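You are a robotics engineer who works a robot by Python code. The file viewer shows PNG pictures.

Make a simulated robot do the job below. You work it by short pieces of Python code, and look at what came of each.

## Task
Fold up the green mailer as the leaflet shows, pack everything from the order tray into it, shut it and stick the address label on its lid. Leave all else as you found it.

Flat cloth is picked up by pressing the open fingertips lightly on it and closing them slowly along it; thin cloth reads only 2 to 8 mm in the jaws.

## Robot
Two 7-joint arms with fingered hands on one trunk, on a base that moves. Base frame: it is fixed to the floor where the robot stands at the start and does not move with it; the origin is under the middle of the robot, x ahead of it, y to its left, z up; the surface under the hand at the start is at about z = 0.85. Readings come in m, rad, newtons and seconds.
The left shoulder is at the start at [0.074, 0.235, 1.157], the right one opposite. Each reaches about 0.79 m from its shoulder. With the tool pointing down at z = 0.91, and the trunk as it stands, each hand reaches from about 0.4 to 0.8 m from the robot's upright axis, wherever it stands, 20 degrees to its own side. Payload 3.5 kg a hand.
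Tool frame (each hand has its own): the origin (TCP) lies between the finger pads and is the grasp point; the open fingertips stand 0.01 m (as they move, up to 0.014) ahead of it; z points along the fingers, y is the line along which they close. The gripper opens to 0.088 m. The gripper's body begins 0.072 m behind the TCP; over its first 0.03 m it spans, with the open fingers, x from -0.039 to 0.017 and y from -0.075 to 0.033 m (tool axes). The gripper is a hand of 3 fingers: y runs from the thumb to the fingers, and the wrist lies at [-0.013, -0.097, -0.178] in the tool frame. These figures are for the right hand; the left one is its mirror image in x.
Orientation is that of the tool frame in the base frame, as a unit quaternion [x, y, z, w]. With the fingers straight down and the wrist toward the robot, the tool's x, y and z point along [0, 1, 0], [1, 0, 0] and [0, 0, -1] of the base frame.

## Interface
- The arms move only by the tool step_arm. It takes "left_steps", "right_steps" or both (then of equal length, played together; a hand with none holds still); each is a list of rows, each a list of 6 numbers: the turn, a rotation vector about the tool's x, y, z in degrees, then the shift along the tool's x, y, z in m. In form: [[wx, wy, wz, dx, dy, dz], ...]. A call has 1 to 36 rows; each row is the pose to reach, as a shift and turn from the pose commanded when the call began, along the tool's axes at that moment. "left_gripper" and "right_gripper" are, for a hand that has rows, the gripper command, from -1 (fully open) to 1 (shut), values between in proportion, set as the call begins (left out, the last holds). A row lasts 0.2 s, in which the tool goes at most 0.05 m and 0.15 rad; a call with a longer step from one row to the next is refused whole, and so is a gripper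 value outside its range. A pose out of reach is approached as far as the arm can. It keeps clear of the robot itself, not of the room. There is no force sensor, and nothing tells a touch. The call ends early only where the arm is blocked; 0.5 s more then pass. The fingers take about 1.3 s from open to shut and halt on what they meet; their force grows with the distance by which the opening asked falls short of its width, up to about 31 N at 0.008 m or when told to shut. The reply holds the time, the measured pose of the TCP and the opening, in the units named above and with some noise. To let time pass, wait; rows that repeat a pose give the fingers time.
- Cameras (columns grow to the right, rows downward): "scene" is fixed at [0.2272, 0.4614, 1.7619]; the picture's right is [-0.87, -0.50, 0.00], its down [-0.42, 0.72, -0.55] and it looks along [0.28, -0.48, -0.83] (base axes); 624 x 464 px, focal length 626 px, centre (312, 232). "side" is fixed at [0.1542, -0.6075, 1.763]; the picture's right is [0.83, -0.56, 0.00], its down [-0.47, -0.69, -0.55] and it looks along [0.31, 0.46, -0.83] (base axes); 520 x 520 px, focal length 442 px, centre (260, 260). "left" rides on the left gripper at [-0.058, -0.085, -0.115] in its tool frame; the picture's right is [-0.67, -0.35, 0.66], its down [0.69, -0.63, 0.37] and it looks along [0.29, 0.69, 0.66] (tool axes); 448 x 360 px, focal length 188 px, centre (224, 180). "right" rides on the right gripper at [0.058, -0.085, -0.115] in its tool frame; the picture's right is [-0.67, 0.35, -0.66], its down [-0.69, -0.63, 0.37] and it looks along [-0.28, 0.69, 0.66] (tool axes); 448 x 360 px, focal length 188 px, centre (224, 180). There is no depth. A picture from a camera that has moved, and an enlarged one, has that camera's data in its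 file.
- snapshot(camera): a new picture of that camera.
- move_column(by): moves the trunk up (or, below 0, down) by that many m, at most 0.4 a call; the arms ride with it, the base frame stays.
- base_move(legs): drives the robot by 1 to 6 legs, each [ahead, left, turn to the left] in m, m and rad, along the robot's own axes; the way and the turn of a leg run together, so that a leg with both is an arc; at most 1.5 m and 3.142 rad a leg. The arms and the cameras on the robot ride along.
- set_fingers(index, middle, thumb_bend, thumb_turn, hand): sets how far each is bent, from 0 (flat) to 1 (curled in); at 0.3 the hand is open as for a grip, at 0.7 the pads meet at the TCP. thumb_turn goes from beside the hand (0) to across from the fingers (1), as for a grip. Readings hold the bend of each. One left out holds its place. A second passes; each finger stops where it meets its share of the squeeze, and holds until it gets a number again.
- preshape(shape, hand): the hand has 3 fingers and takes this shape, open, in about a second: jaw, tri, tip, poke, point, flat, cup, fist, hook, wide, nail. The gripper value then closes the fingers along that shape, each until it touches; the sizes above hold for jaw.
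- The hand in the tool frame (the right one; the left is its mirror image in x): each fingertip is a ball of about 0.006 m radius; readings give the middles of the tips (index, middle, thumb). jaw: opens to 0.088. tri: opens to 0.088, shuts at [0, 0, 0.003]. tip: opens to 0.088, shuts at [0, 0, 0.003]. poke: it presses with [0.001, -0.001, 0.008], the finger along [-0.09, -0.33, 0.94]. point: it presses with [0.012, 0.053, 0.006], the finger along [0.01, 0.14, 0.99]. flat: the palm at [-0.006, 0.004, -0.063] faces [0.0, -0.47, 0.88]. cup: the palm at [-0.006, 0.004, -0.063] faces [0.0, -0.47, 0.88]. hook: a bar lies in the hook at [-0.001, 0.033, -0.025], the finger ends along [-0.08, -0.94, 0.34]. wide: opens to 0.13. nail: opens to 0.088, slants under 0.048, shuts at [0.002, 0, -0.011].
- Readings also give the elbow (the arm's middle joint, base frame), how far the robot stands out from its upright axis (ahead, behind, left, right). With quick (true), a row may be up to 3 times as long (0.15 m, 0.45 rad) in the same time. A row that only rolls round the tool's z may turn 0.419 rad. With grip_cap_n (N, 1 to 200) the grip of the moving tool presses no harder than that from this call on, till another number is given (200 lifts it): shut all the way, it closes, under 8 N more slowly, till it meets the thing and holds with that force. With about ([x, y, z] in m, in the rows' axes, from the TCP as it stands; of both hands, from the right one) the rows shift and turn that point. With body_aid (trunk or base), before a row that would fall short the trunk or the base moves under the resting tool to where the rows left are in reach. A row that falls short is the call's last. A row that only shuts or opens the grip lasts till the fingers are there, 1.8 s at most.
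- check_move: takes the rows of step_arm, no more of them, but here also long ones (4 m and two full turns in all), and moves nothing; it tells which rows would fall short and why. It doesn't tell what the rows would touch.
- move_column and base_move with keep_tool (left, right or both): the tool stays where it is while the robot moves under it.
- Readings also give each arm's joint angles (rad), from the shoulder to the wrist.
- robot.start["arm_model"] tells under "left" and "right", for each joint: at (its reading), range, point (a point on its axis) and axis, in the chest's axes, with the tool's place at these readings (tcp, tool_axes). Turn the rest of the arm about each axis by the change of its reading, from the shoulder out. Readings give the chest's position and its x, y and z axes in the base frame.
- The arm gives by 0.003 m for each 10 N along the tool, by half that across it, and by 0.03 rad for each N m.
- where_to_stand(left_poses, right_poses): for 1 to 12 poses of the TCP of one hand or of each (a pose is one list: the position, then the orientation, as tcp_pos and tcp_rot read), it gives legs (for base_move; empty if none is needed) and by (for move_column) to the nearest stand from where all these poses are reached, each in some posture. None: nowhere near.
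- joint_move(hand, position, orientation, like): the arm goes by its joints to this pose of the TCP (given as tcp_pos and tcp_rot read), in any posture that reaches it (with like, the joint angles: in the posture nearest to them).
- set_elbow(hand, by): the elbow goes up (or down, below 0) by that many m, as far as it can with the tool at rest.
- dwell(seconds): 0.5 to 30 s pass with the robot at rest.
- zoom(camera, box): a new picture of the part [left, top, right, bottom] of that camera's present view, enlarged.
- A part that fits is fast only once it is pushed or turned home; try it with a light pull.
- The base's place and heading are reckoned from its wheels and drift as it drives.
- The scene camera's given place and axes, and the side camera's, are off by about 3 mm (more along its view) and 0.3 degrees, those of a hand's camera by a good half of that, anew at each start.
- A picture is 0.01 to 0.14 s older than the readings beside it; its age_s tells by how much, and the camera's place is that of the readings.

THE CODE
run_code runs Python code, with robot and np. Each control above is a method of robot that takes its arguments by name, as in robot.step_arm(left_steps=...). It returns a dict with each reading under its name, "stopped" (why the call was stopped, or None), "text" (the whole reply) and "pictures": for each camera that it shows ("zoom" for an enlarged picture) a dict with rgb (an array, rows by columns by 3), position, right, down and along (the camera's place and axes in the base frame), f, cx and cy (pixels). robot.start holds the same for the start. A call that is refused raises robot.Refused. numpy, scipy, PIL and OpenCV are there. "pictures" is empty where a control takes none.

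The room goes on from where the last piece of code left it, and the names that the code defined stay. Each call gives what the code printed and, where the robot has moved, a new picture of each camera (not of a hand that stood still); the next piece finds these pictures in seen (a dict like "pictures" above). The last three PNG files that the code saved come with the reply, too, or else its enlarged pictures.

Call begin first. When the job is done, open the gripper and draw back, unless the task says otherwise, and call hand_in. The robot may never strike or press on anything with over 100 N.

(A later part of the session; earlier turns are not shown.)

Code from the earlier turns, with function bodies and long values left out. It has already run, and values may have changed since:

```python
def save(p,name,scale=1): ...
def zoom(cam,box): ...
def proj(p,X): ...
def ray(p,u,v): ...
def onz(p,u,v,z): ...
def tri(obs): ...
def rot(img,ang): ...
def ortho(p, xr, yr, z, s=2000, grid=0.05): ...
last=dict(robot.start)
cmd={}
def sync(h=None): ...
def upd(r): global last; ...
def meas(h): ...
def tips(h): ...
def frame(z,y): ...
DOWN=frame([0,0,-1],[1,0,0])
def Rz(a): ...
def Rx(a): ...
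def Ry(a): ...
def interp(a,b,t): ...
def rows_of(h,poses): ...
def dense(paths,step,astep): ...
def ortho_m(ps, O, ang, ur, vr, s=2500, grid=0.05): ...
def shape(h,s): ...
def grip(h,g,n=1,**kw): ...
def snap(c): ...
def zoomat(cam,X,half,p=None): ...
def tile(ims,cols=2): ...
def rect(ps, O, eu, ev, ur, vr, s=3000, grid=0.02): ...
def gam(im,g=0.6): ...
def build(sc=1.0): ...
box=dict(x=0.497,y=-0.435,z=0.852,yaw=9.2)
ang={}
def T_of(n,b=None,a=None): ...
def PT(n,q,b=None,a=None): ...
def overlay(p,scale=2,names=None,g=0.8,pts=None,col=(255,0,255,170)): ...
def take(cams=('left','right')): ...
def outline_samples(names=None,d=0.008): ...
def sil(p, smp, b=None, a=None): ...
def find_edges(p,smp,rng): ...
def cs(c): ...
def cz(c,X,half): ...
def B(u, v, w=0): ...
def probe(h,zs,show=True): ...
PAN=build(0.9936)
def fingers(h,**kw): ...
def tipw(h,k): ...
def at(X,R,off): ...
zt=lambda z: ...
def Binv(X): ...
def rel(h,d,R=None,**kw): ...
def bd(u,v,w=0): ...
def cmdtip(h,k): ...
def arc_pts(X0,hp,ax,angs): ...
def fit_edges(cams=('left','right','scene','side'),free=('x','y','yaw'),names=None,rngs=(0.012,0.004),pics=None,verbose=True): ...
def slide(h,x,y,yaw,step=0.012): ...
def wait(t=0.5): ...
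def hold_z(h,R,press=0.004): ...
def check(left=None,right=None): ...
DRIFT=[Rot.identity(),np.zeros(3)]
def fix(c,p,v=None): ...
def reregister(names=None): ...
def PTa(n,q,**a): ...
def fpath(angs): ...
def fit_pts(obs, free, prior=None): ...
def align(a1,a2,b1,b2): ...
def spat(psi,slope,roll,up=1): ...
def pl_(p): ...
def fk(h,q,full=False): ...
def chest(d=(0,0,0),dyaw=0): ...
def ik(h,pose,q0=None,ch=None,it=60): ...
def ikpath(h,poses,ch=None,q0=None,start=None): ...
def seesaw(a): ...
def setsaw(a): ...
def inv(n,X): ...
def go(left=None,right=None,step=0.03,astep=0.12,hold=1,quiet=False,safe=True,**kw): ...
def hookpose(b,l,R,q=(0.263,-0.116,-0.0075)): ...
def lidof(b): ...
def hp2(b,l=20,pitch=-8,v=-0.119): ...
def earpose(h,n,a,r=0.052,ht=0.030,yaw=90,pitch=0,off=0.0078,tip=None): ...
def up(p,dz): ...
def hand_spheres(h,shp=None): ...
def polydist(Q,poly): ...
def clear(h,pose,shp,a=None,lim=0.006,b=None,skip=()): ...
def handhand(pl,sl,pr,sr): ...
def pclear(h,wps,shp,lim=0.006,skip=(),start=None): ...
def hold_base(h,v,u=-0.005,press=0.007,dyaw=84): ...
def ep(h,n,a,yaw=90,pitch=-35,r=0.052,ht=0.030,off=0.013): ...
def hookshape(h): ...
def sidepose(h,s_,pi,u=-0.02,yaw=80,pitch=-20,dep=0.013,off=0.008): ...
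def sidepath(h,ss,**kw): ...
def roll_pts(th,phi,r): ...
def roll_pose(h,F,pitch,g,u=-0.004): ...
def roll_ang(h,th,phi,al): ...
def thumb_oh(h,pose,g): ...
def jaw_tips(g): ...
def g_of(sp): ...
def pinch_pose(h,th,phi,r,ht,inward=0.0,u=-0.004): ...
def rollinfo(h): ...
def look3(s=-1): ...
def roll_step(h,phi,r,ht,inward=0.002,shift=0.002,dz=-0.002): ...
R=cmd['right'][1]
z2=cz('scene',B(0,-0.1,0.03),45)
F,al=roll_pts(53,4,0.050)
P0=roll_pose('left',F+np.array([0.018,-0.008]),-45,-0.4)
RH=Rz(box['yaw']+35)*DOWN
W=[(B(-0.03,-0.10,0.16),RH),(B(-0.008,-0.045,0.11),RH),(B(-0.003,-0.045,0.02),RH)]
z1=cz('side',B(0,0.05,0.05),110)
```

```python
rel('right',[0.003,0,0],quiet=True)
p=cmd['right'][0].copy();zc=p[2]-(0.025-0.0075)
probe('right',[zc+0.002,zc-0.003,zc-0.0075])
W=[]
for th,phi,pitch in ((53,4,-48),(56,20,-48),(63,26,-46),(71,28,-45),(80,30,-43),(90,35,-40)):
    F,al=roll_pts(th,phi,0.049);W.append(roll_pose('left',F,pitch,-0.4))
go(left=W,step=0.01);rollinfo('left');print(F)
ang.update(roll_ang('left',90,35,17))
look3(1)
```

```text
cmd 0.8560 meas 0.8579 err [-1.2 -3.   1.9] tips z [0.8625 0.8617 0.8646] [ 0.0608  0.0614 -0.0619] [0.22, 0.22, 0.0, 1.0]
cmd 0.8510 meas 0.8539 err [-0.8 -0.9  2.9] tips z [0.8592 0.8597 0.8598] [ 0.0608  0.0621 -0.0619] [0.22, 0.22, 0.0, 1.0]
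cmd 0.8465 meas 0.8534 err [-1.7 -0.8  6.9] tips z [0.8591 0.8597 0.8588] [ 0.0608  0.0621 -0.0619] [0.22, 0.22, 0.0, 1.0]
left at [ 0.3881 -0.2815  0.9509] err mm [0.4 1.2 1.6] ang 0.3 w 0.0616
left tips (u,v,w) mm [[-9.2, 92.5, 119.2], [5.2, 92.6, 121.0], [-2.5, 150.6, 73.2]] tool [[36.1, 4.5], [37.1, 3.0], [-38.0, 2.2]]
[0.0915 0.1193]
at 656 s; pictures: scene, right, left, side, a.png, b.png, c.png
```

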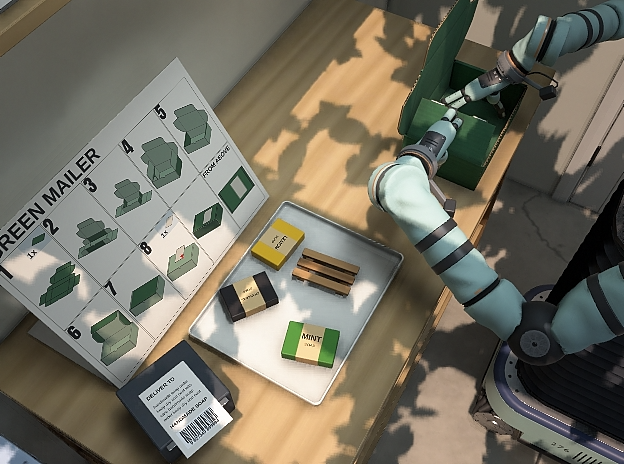

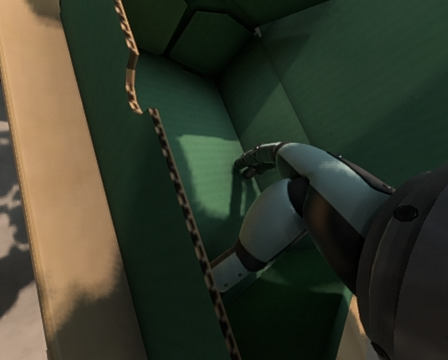

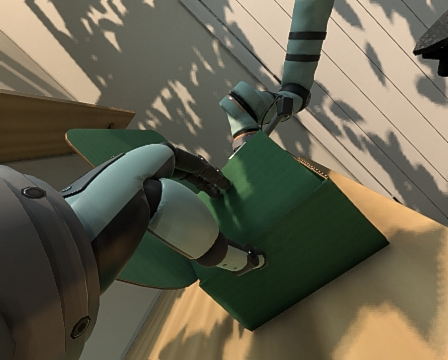

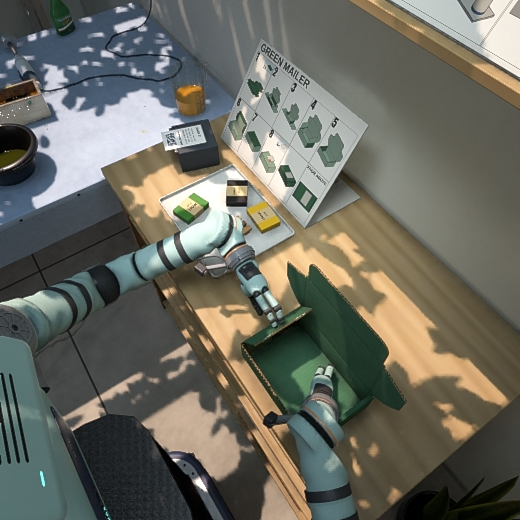

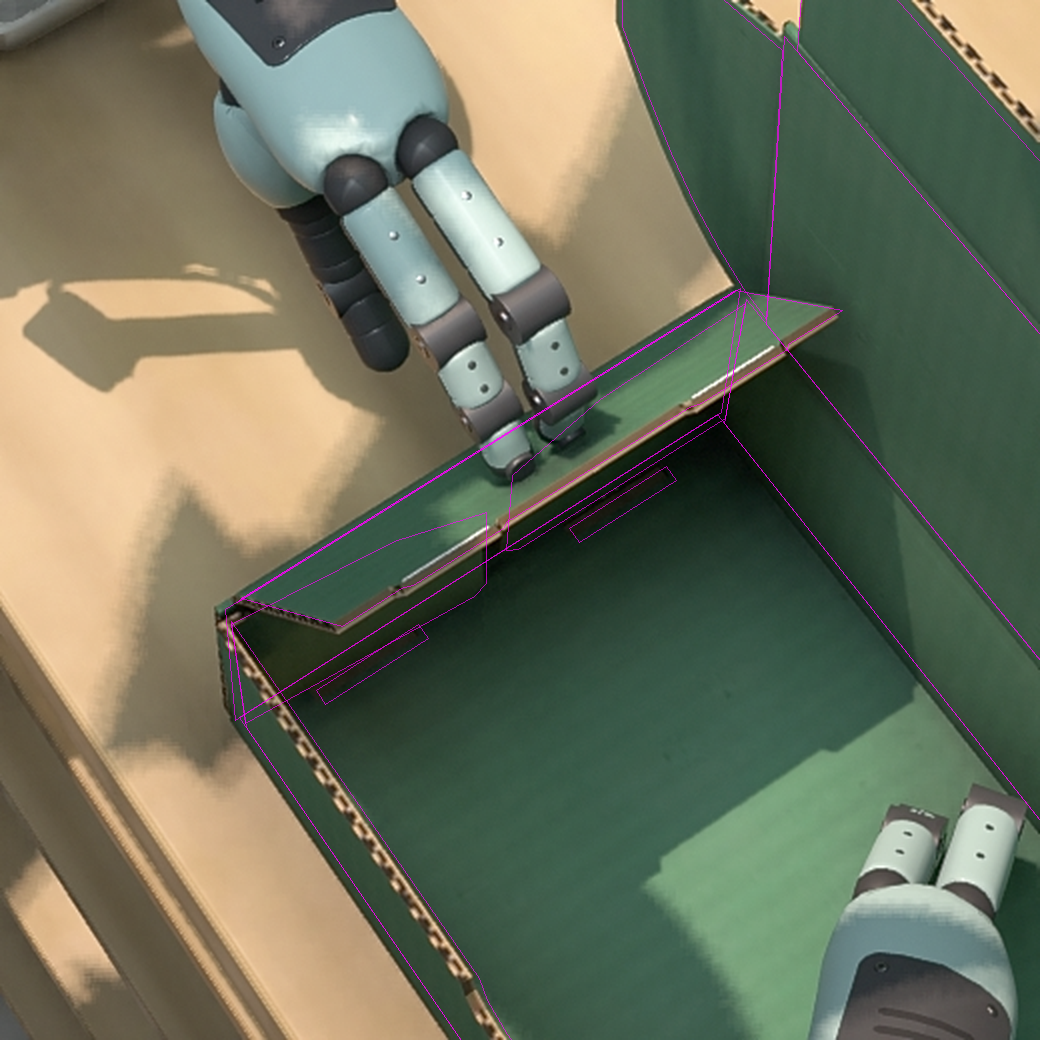

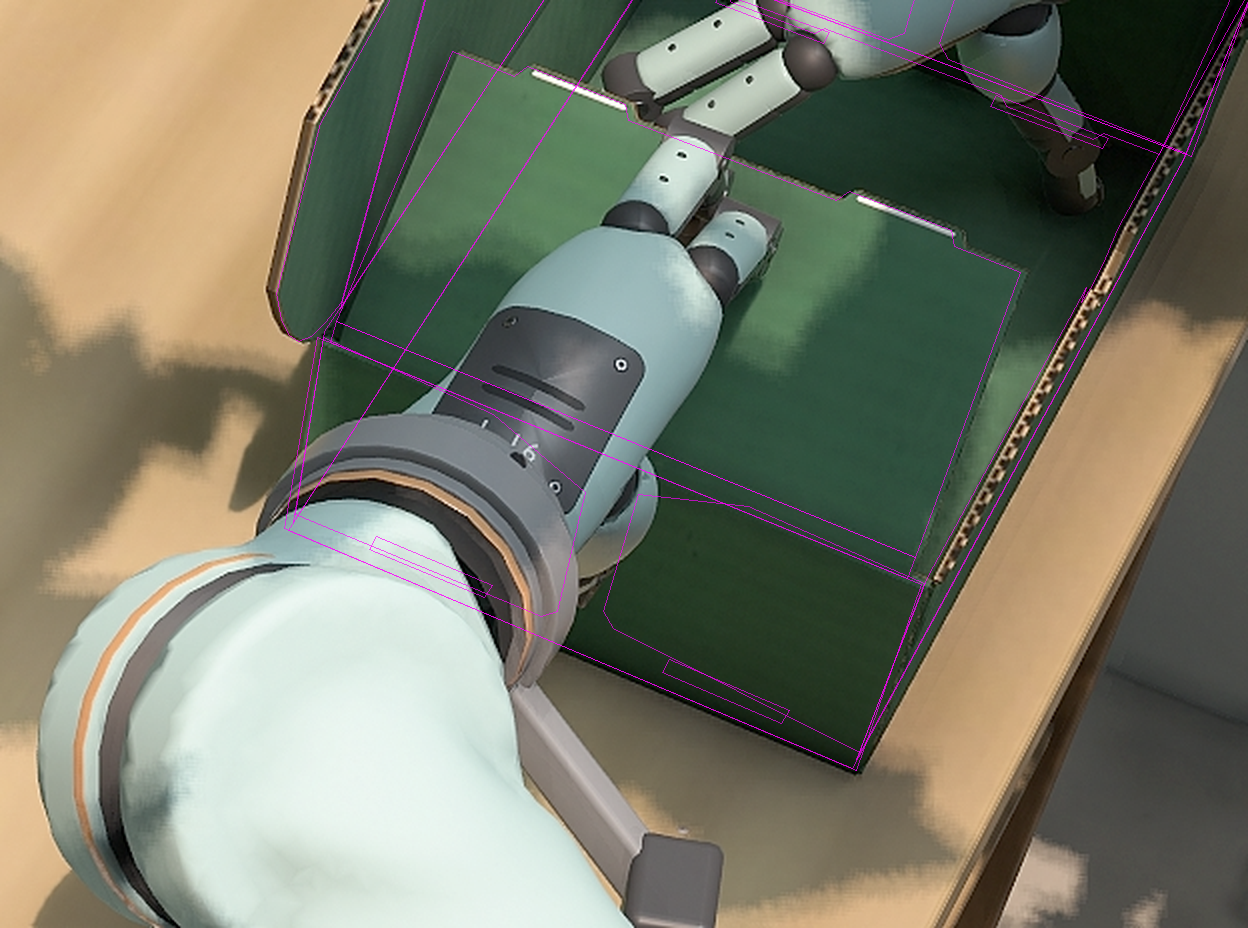

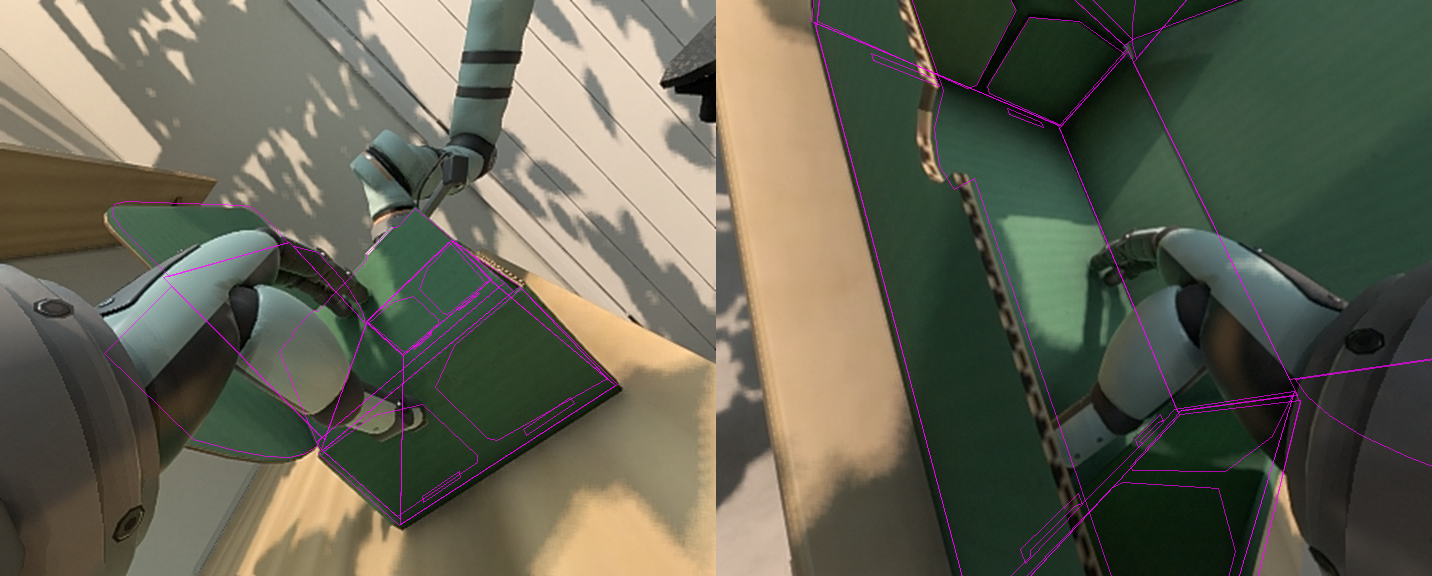

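```python
W=[]
for phi,pitch in ((50,-40),(65,-40),(80,-39),(90,-37)):
    F,al=roll_pts(90,phi,0.046);W.append(roll_pose('left',F,pitch,-0.4))
go(left=W,step=0.008);rollinfo('left')
for phi,ht in ((103,.036),(115,.035),(127,.034),(139,.033)):
    roll_step('left',phi,0.046,ht,inward=0.002,shift=0.001,dz=-0.001)
for phi,ht in ((150,.031),(160,.030)):
    roll_step('left',phi,0.045,ht,inward=0.001,shift=0.001,dz=-0.001)
look3(1)
```

```text
left at [ 0.387  -0.3086  0.9121] err mm [-0.7  0.4  0.8] ang 0.3 w 0.0603
left tips (u,v,w) mm [[-10.5, 64.4, 81.0], [4.2, 64.5, 80.6], [-3.7, 124.8, 35.9]] tool [[37.4, 2.8], [37.1, 3.0], [-38.0, 2.2]]
phi 103 g -0.21 pitch -29 err [-0.9  0.9  3.7] w 0.0547 left tips (u,v,w) mm [[-10.0, 63.2, 71.1], [4.3, 62.0, 71.7], [-4.7, 121.9, 38.7]] tool [[33.0, 2.5], [34.3, 2.6], [-34.1, 2.4]]
phi 115 g -0.09 pitch -21 err [-1.2  1.6  3.9] w 0.0499 left tips (u,v,w) mm [[-9.6, 65.3, 59.8], [3.2, 63.6, 59.7], [-5.7, 121.5, 37.4]] tool [[29.9, 2.9], [31.5, 3.6], [-30.6, 3.5]]
phi 127 g 0.05 pitch -14 err [-1.1  2.2  3.5] w 0.0437 left tips (u,v,w) mm [[-9.9, 68.7, 49.2], [4.3, 67.7, 50.3], [-5.1, 124.0, 37.7]] tool [[27.6, 3.4], [28.8, 2.7], [-28.8, 1.5]]
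phi 139 g 0.20 pitch -7 err [-0.5 -0.2  2.8] w 0.0383 left tips (u,v,w) mm [[-9.9, 71.7, 39.9], [5.0, 70.3, 41.6], [-5.1, 120.5, 35.5]] tool [[24.2, 4.0], [25.9, 2.5], [-24.7, 2.2]]
phi 150 g 0.34 pitch -4 err [-1.1  4.3  2.6] w 0.0243 left tips (u,v,w) mm [[-10.2, 91.0, 35.8], [4.1, 87.0, 36.3], [-5.4, 123.2, 33.5]] tool [[13.4, 1.9], [17.5, 1.7], [-18.8, 2.3]]
phi 160 g 0.49 pitch 1 err [0.1 1.8 2.8] w 0.0204 left tips (u,v,w) mm [[-9.0, 91.7, 32.2], [5.1, 89.8, 31.9], [-4.3, 122.6, 33.3]] tool [[13.4, 1.9], [15.3, 2.2], [-17.5, 1.4]]
at 666 s; pictures: scene, left, side, a.png, b.png, c.png
```

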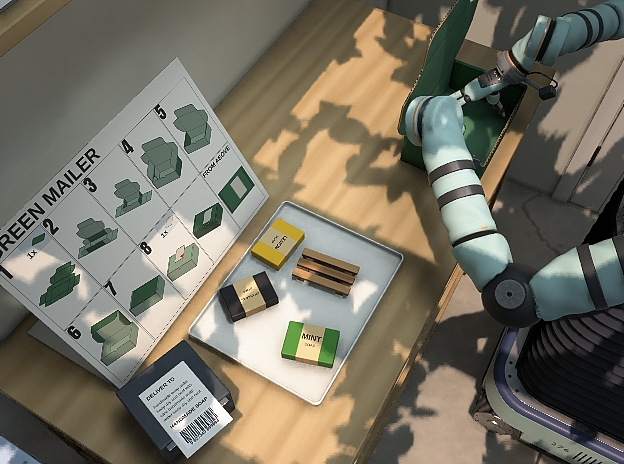

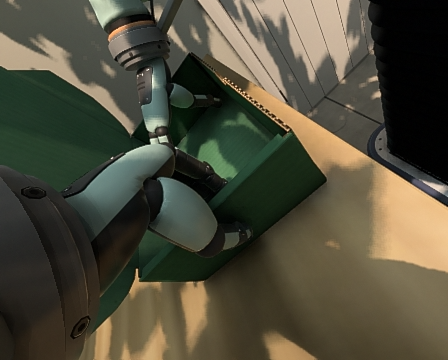

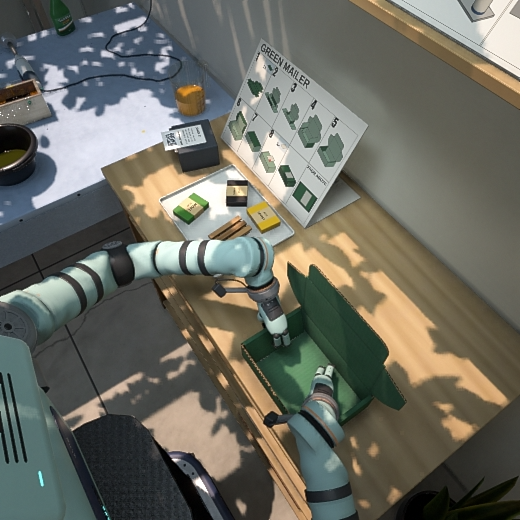

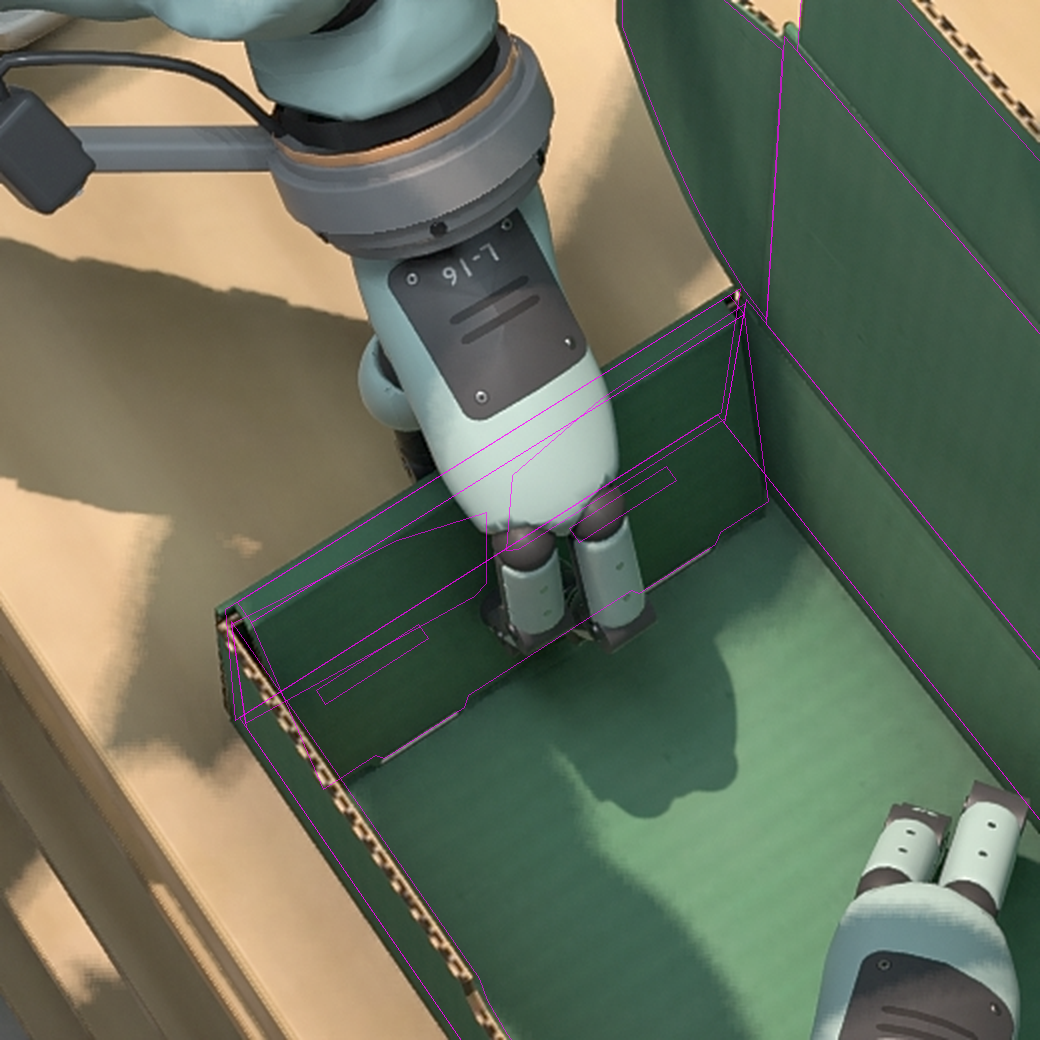

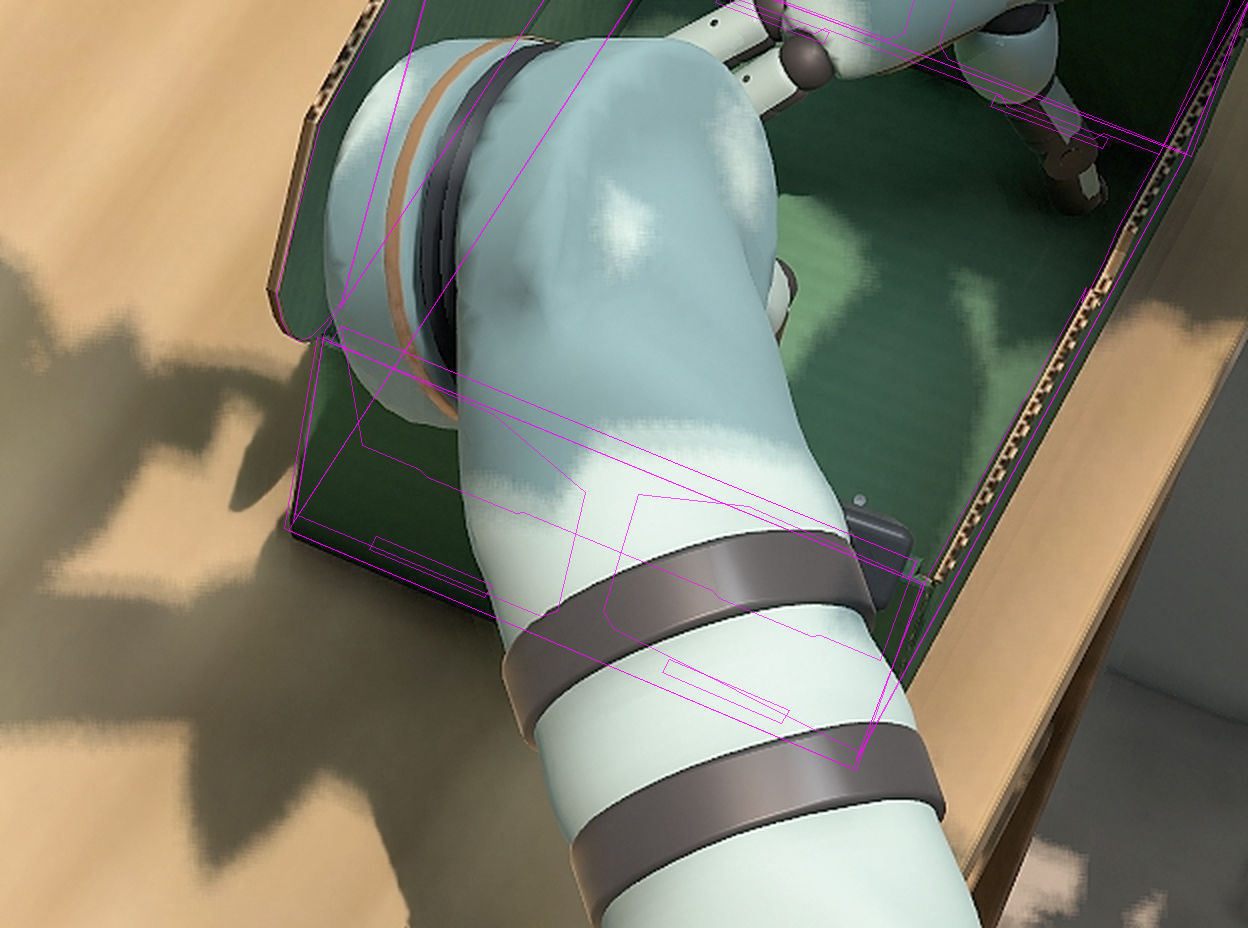

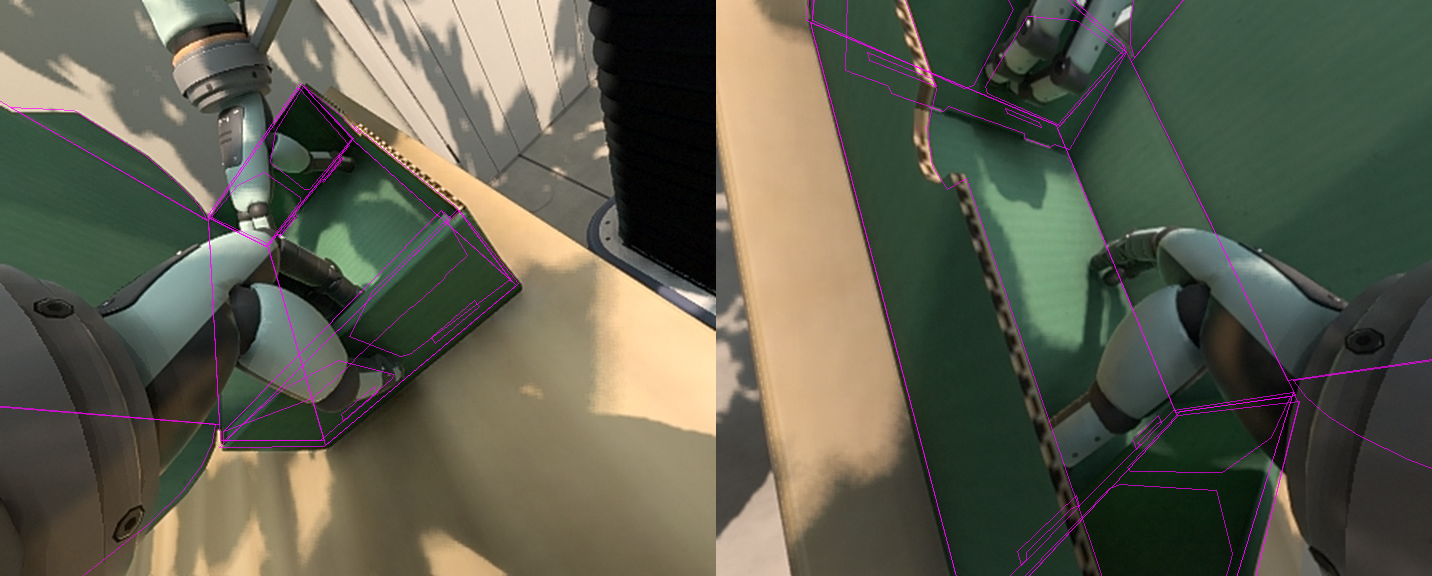

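```python
print(Binv(cmd['left'][0]))
R=Rz(box['yaw']-90)*Ry(5)*DOWN
go(left=(B(-0.004,0.1065,0.033),R),left_gripper=0.62,step=0.005,astep=0.05);rollinfo('left')
go(left=(B(-0.004,0.1095,0.033),R),left_gripper=0.8,hold=2);rollinfo('left');wait(0.5);rollinfo('left')
ang.update(sL=90,pL=90,iL=90,feL=90,beL=90)
z1=cz('side',B(0,0.1,0.05),60);save(overlay(z1,2),'a.png')
```

```text
[-0.004   0.1032  0.0316]
left at [ 0.387  -0.2986  0.887 ] err mm [-0.7 -0.7  2.5] ang 0.4 w 0.0183
left tips (u,v,w) mm [[-10.9, 92.2, 31.8], [4.3, 90.8, 32.0], [-4.8, 122.1, 35.3]] tool [[13.9, 2.6], [15.3, 2.2], [-16.2, 1.5]]
left at [ 0.3872 -0.2954  0.8873] err mm [-0.5 -0.5  2.8] ang 0.3 w 0.0158
left tips (u,v,w) mm [[-10.8, 97.7, 32.7], [3.1, 95.9, 32.5], [-4.0, 122.2, 35.0]] tool [[11.5, 2.1], [13.4, 2.2], [-13.0, 1.9]]
left tips (u,v,w) mm [[-9.3, 103.7, 30.5], [4.3, 102.4, 31.5], [-4.5, 119.7, 32.5]] tool [[8.1, 1.9], [9.4, 0.8], [-8.0, 1.3]]
at 669 s; pictures: scene, left, side, a.png
```

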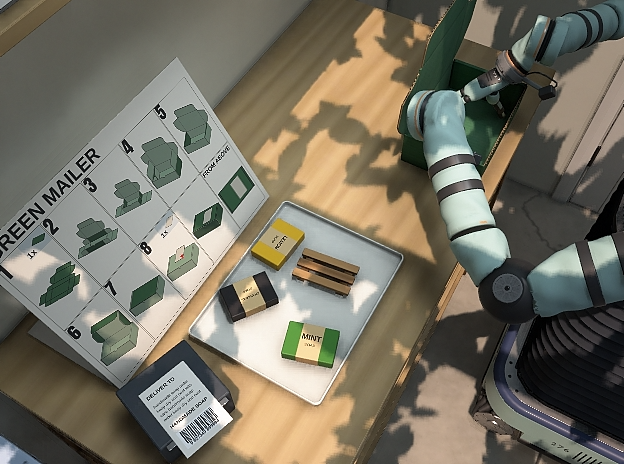

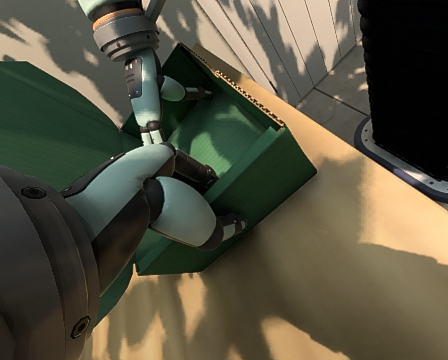

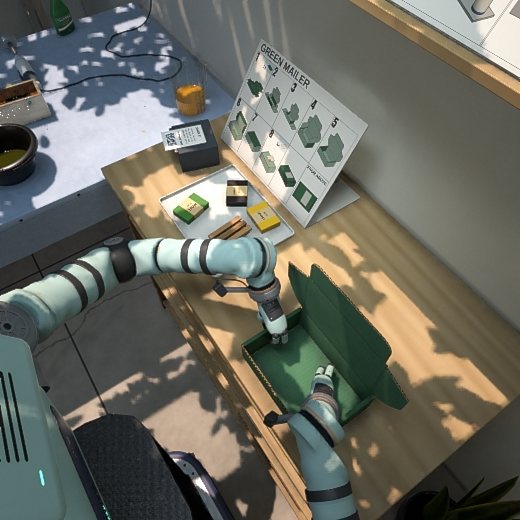

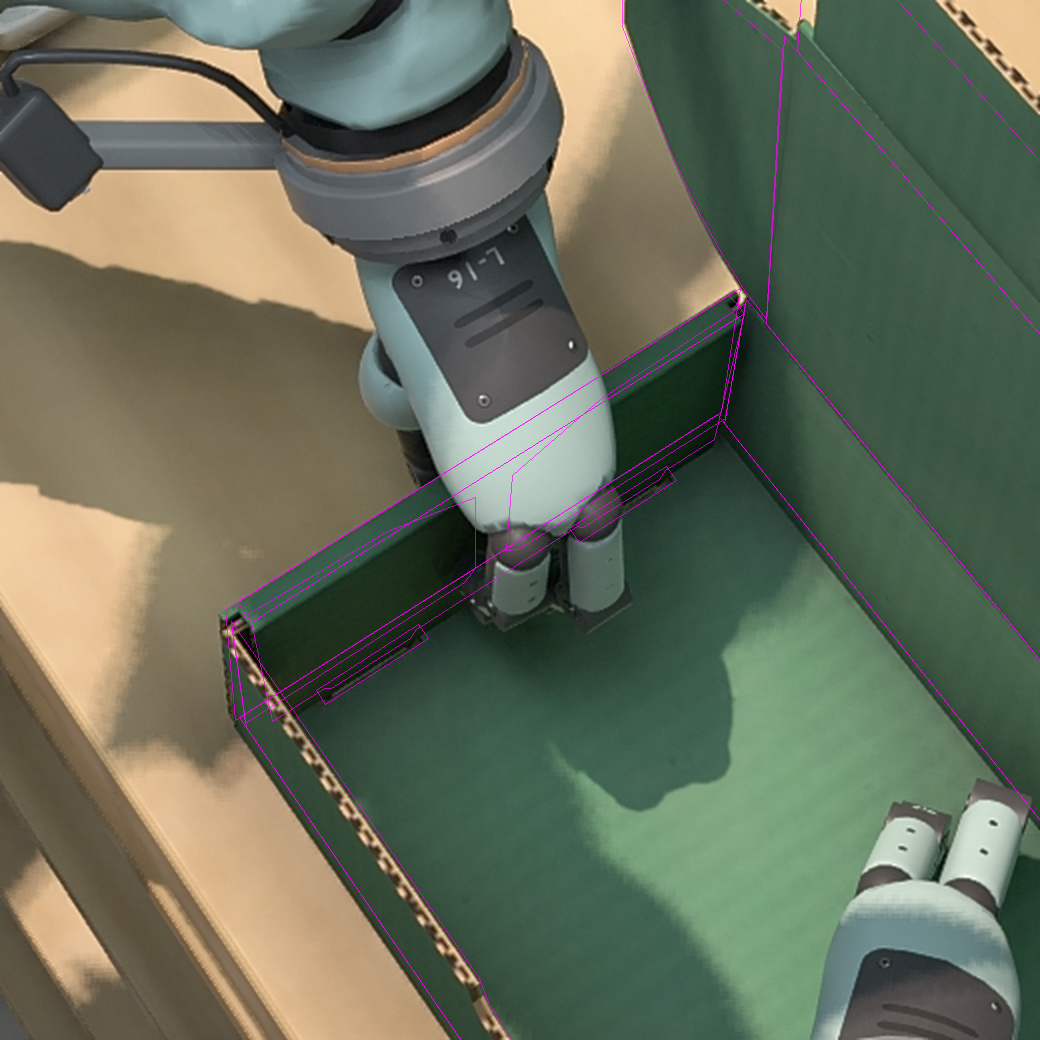

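```python
rel('left',[0,0.0015,0],quiet=True)
grip('left',1.0,n=3);wait(0.5);rollinfo('left')
grip('left',0.3,n=3);wait(0.5)
R=cmd['left'][1]
go(left=[(cmd['left'][0]+[0,0,0.07],R),(cmd['left'][0]+[-0.02,0.10,0.15],Rz(-80)*Ry(-10)*DOWN)],quiet=True)
go(right=[(cmd['right'][0]+[0,0,0.03],None),(cmd['right'][0]+[-0.008,0,0.11],None),(B(-0.05,-0.17,0.18),Rz(70)*DOWN)],quiet=True)
pics=fit_edges(free=('x','y','yaw','lid','front'),names=['base','front','back','lid','tuck','dL','dR','sL','sR'],rngs=(0.006,0.004))
z1=cz('side',B(0,0,0.05),100);save(overlay(z1,2),'a.png');z2=cz('scene',B(0,-0.03,0.03),70);save(gam(z2['rgb'],0.6),'b.png',2)
z1=cz('side',B(0,0.1,0.02),40);save(gam(z1['rgb'],0.6),'c.png',2)
```

```text
left grip 1.0 [0.7, 0.7, 0.66, 1.0] [[-0.0041, 0.0075, 0.0018], [0.0095, 0.008, 0.0016], [0.0, -0.0081, 0.0005]] 0.008
left tips (u,v,w) mm [[-9.4, 104.9, 31.3], [2.0, 105.0, 32.1], [-5.3, 120.4, 34.0]] tool [[7.5, 1.8], [7.4, 1.1], [-8.1, 0.5]]
left grip 0.3 [0.56, 0.56, 0.57, 1.0] [[-0.0049, 0.021, 0.004], [0.0089, 0.0216, 0.003], [0.0002, -0.0233, 0.0032]] 0.0288
{'x': 0.3934, 'y': -0.405, 'z': 0.8515, 'yaw': 0.2209, 'pitch': 0.0} {'front': 88.8, 'back': 89.5, 'lid': 3.5, 'feR': 90, 'beR': 90, 'feL': 90, 'beL': 90, 'sL': 90, 'pL': 90, 'iL': 90, 'sR': 90, 'pR': 90, 'iR': 90} med 0.62 [16, 7, 23, 57]
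at 679 s; pictures: scene, right, left, side, a.png, b.png, c.png
```

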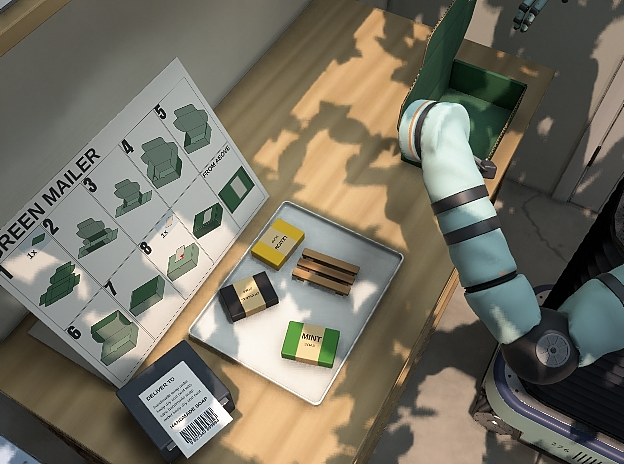

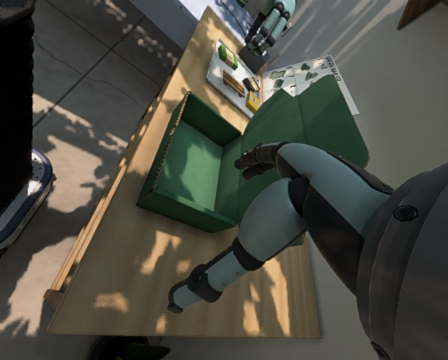

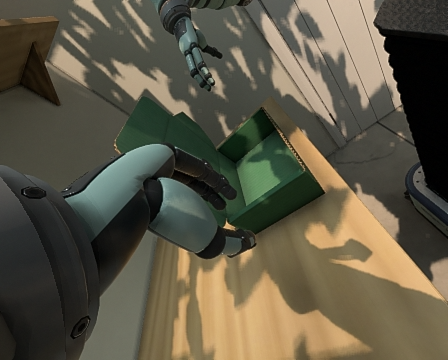

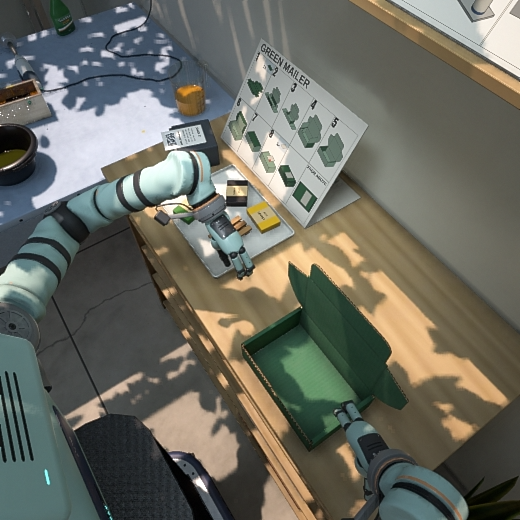

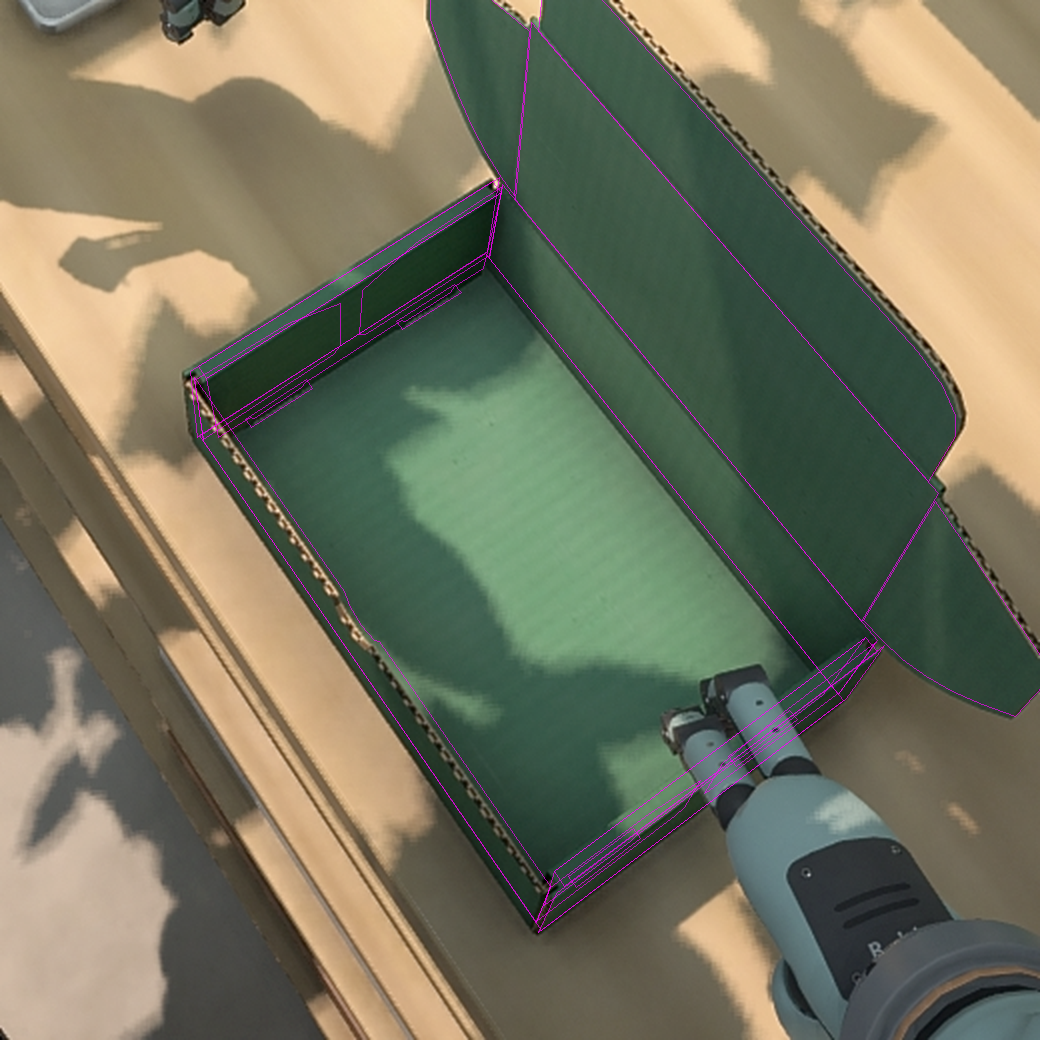

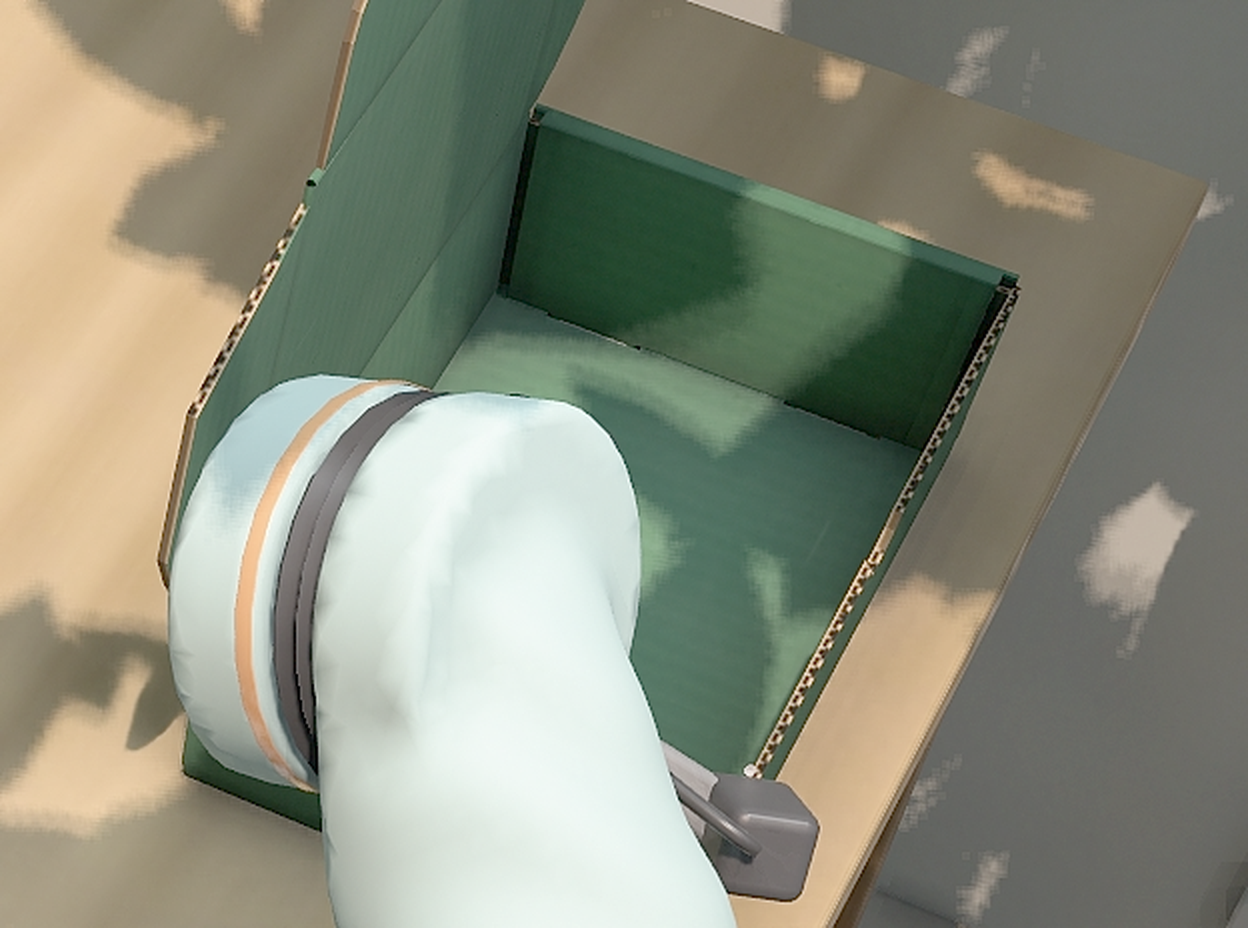

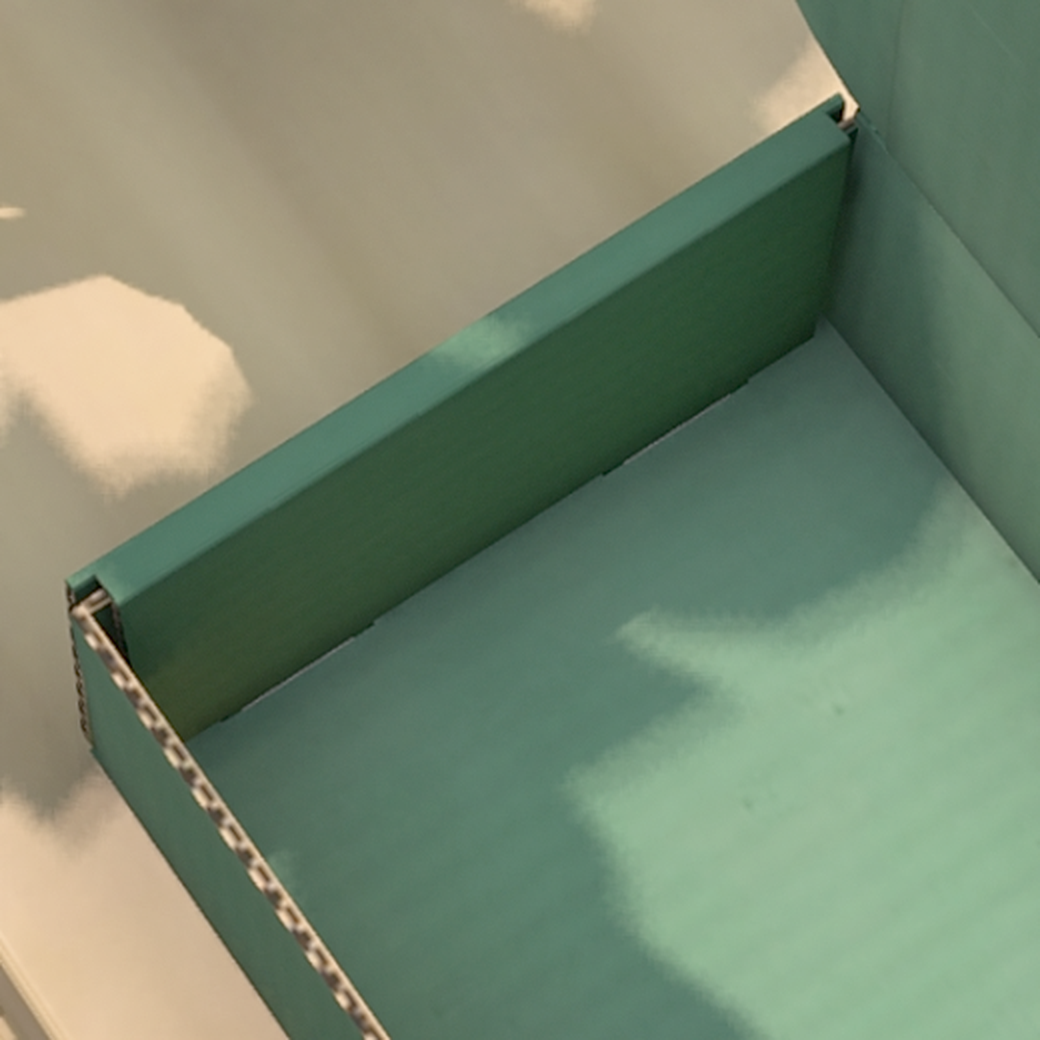

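```python
for n in ('lid','tuck','dL','front'):
    print(n,{k:(np.round(v*1000,1).tolist() if isinstance(v,np.ndarray) else v) for k,v in PAN[n].items()})
print(DRIFT)
tsc=cz('scene',np.array([0.49,0.06,0.87]),125);save(tsc,'a.png',2)
```

```text
lid {'par': 'back', 'hp': [142.6, 0.0, 0.0], 'ax': [0.0, -1000.0, 0.0], 'poly': [[142.6, 103.9, 0.0], [286.9, 103.9, 0.0], [286.9, -103.9, 0.0], [142.6, -103.9, 0.0]]}
tuck {'par': 'lid', 'hp': [286.9, 0.0, 0.0], 'ax': [0.0, -1000.0, 0.0], 'poly': [[286.9, 99.4, 0.0], [327.6, 99.4, 0.0], [338.5, 96.4, 0.0], [346.5, 88.4, 0.0], [349.4, 77.5, 0.0], [349.4, -77.5, 0.0], [346.5, -88.4, 0.0], [338.5, -96.4, 0.0], [327.6, -99.4, 0.0], [286.9, -99.4, 0.0]]}
dL {'par': 'lid', 'hp': [0.0, 103.9, 0.0], 'ax': [1000.0, 0.0, 0.0], 'poly': [[145.1, 104.3, 0.0], [146.7, 113.5, 0.0], [151.8, 123.4, 0.0], [159.8, 133.3, 0.0], [171.7, 143.3, 0.0], [187.2, 153.2, 0.0], [205.5, 163.1, 0.0], [259.1, 163.1, 0.0], [279.8, 104.3, 0.0]]}
front {'par': 'base', 'hp': [-73.8, 0.0, 0.0], 'ax': [0.0, 1000.0, 0.0], 'poly': [[-73.8, 112.3, 0.0], [-142.6, 112.3, 0.0], [-142.6, 10.9, 0.0], [-134.6, 7.9, 0.0], [-131.7, 0.0, 0.0], [-134.6, -7.9, 0.0], [-142.6, -10.9, 0.0], [-142.6, -112.3, 0.0], [-73.8, -112.3, 0.0]]}
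[Rotation.from_matrix(array([[ 1.    , -0.0034,  0.    ],
                            [ 0.0034,  1.    ,  0.    ],
                            [ 0.    ,  0.    ,  1.    ]])), array([-0.0032, -0.0018,  0.    ])]
at 679 s; pictures: a.png
```

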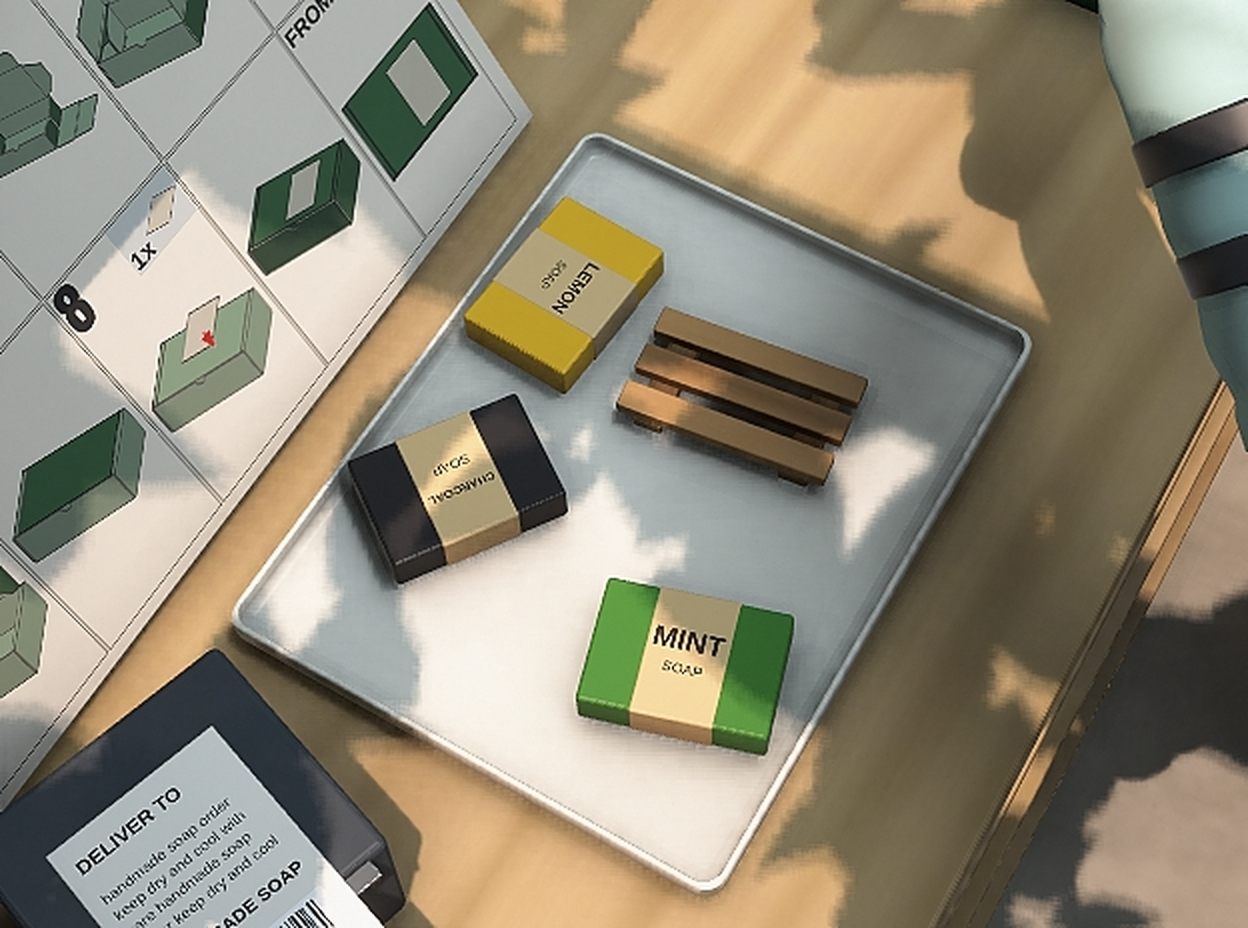

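```python
shape('right','jaw')
go(left=(np.array([0.33,-0.36,1.03]),Rz(-35)*DOWN),quiet=True)
tsc=cz('scene',np.array([0.50,0.06,0.87]),85);save(tsc,'a.png',2)
tsd=cz('side',np.array([0.50,0.06,0.87]),62);save(tsd,'b.png',2)
print({k:last[k] for k in last if 'stand' in k or 'base' in k or 'out' in k})
```

```text
right jaw [0.31, 0.3, 0.19, 0.99] [[0.0051, 0.0495, 0.0021], [-0.008, 0.0504, 0.0033], [0.0012, -0.0505, 0.0014]] 0.0793
{'stands out': [0.481, 0.237, 0.452, 0.543], "right joints allow a turn about the tool's z of": [1.92, -1.047], "left joints allow a turn about the tool's z of": [1.92, -1.92], 'right hand out of reach, approached as far as the arm can': 'row 9 (row 9: the arm is stretched; short by 0.014 m and 0.0 rad)'}
at 686 s; pictures: scene, right, left, side, a.png, b.png
```

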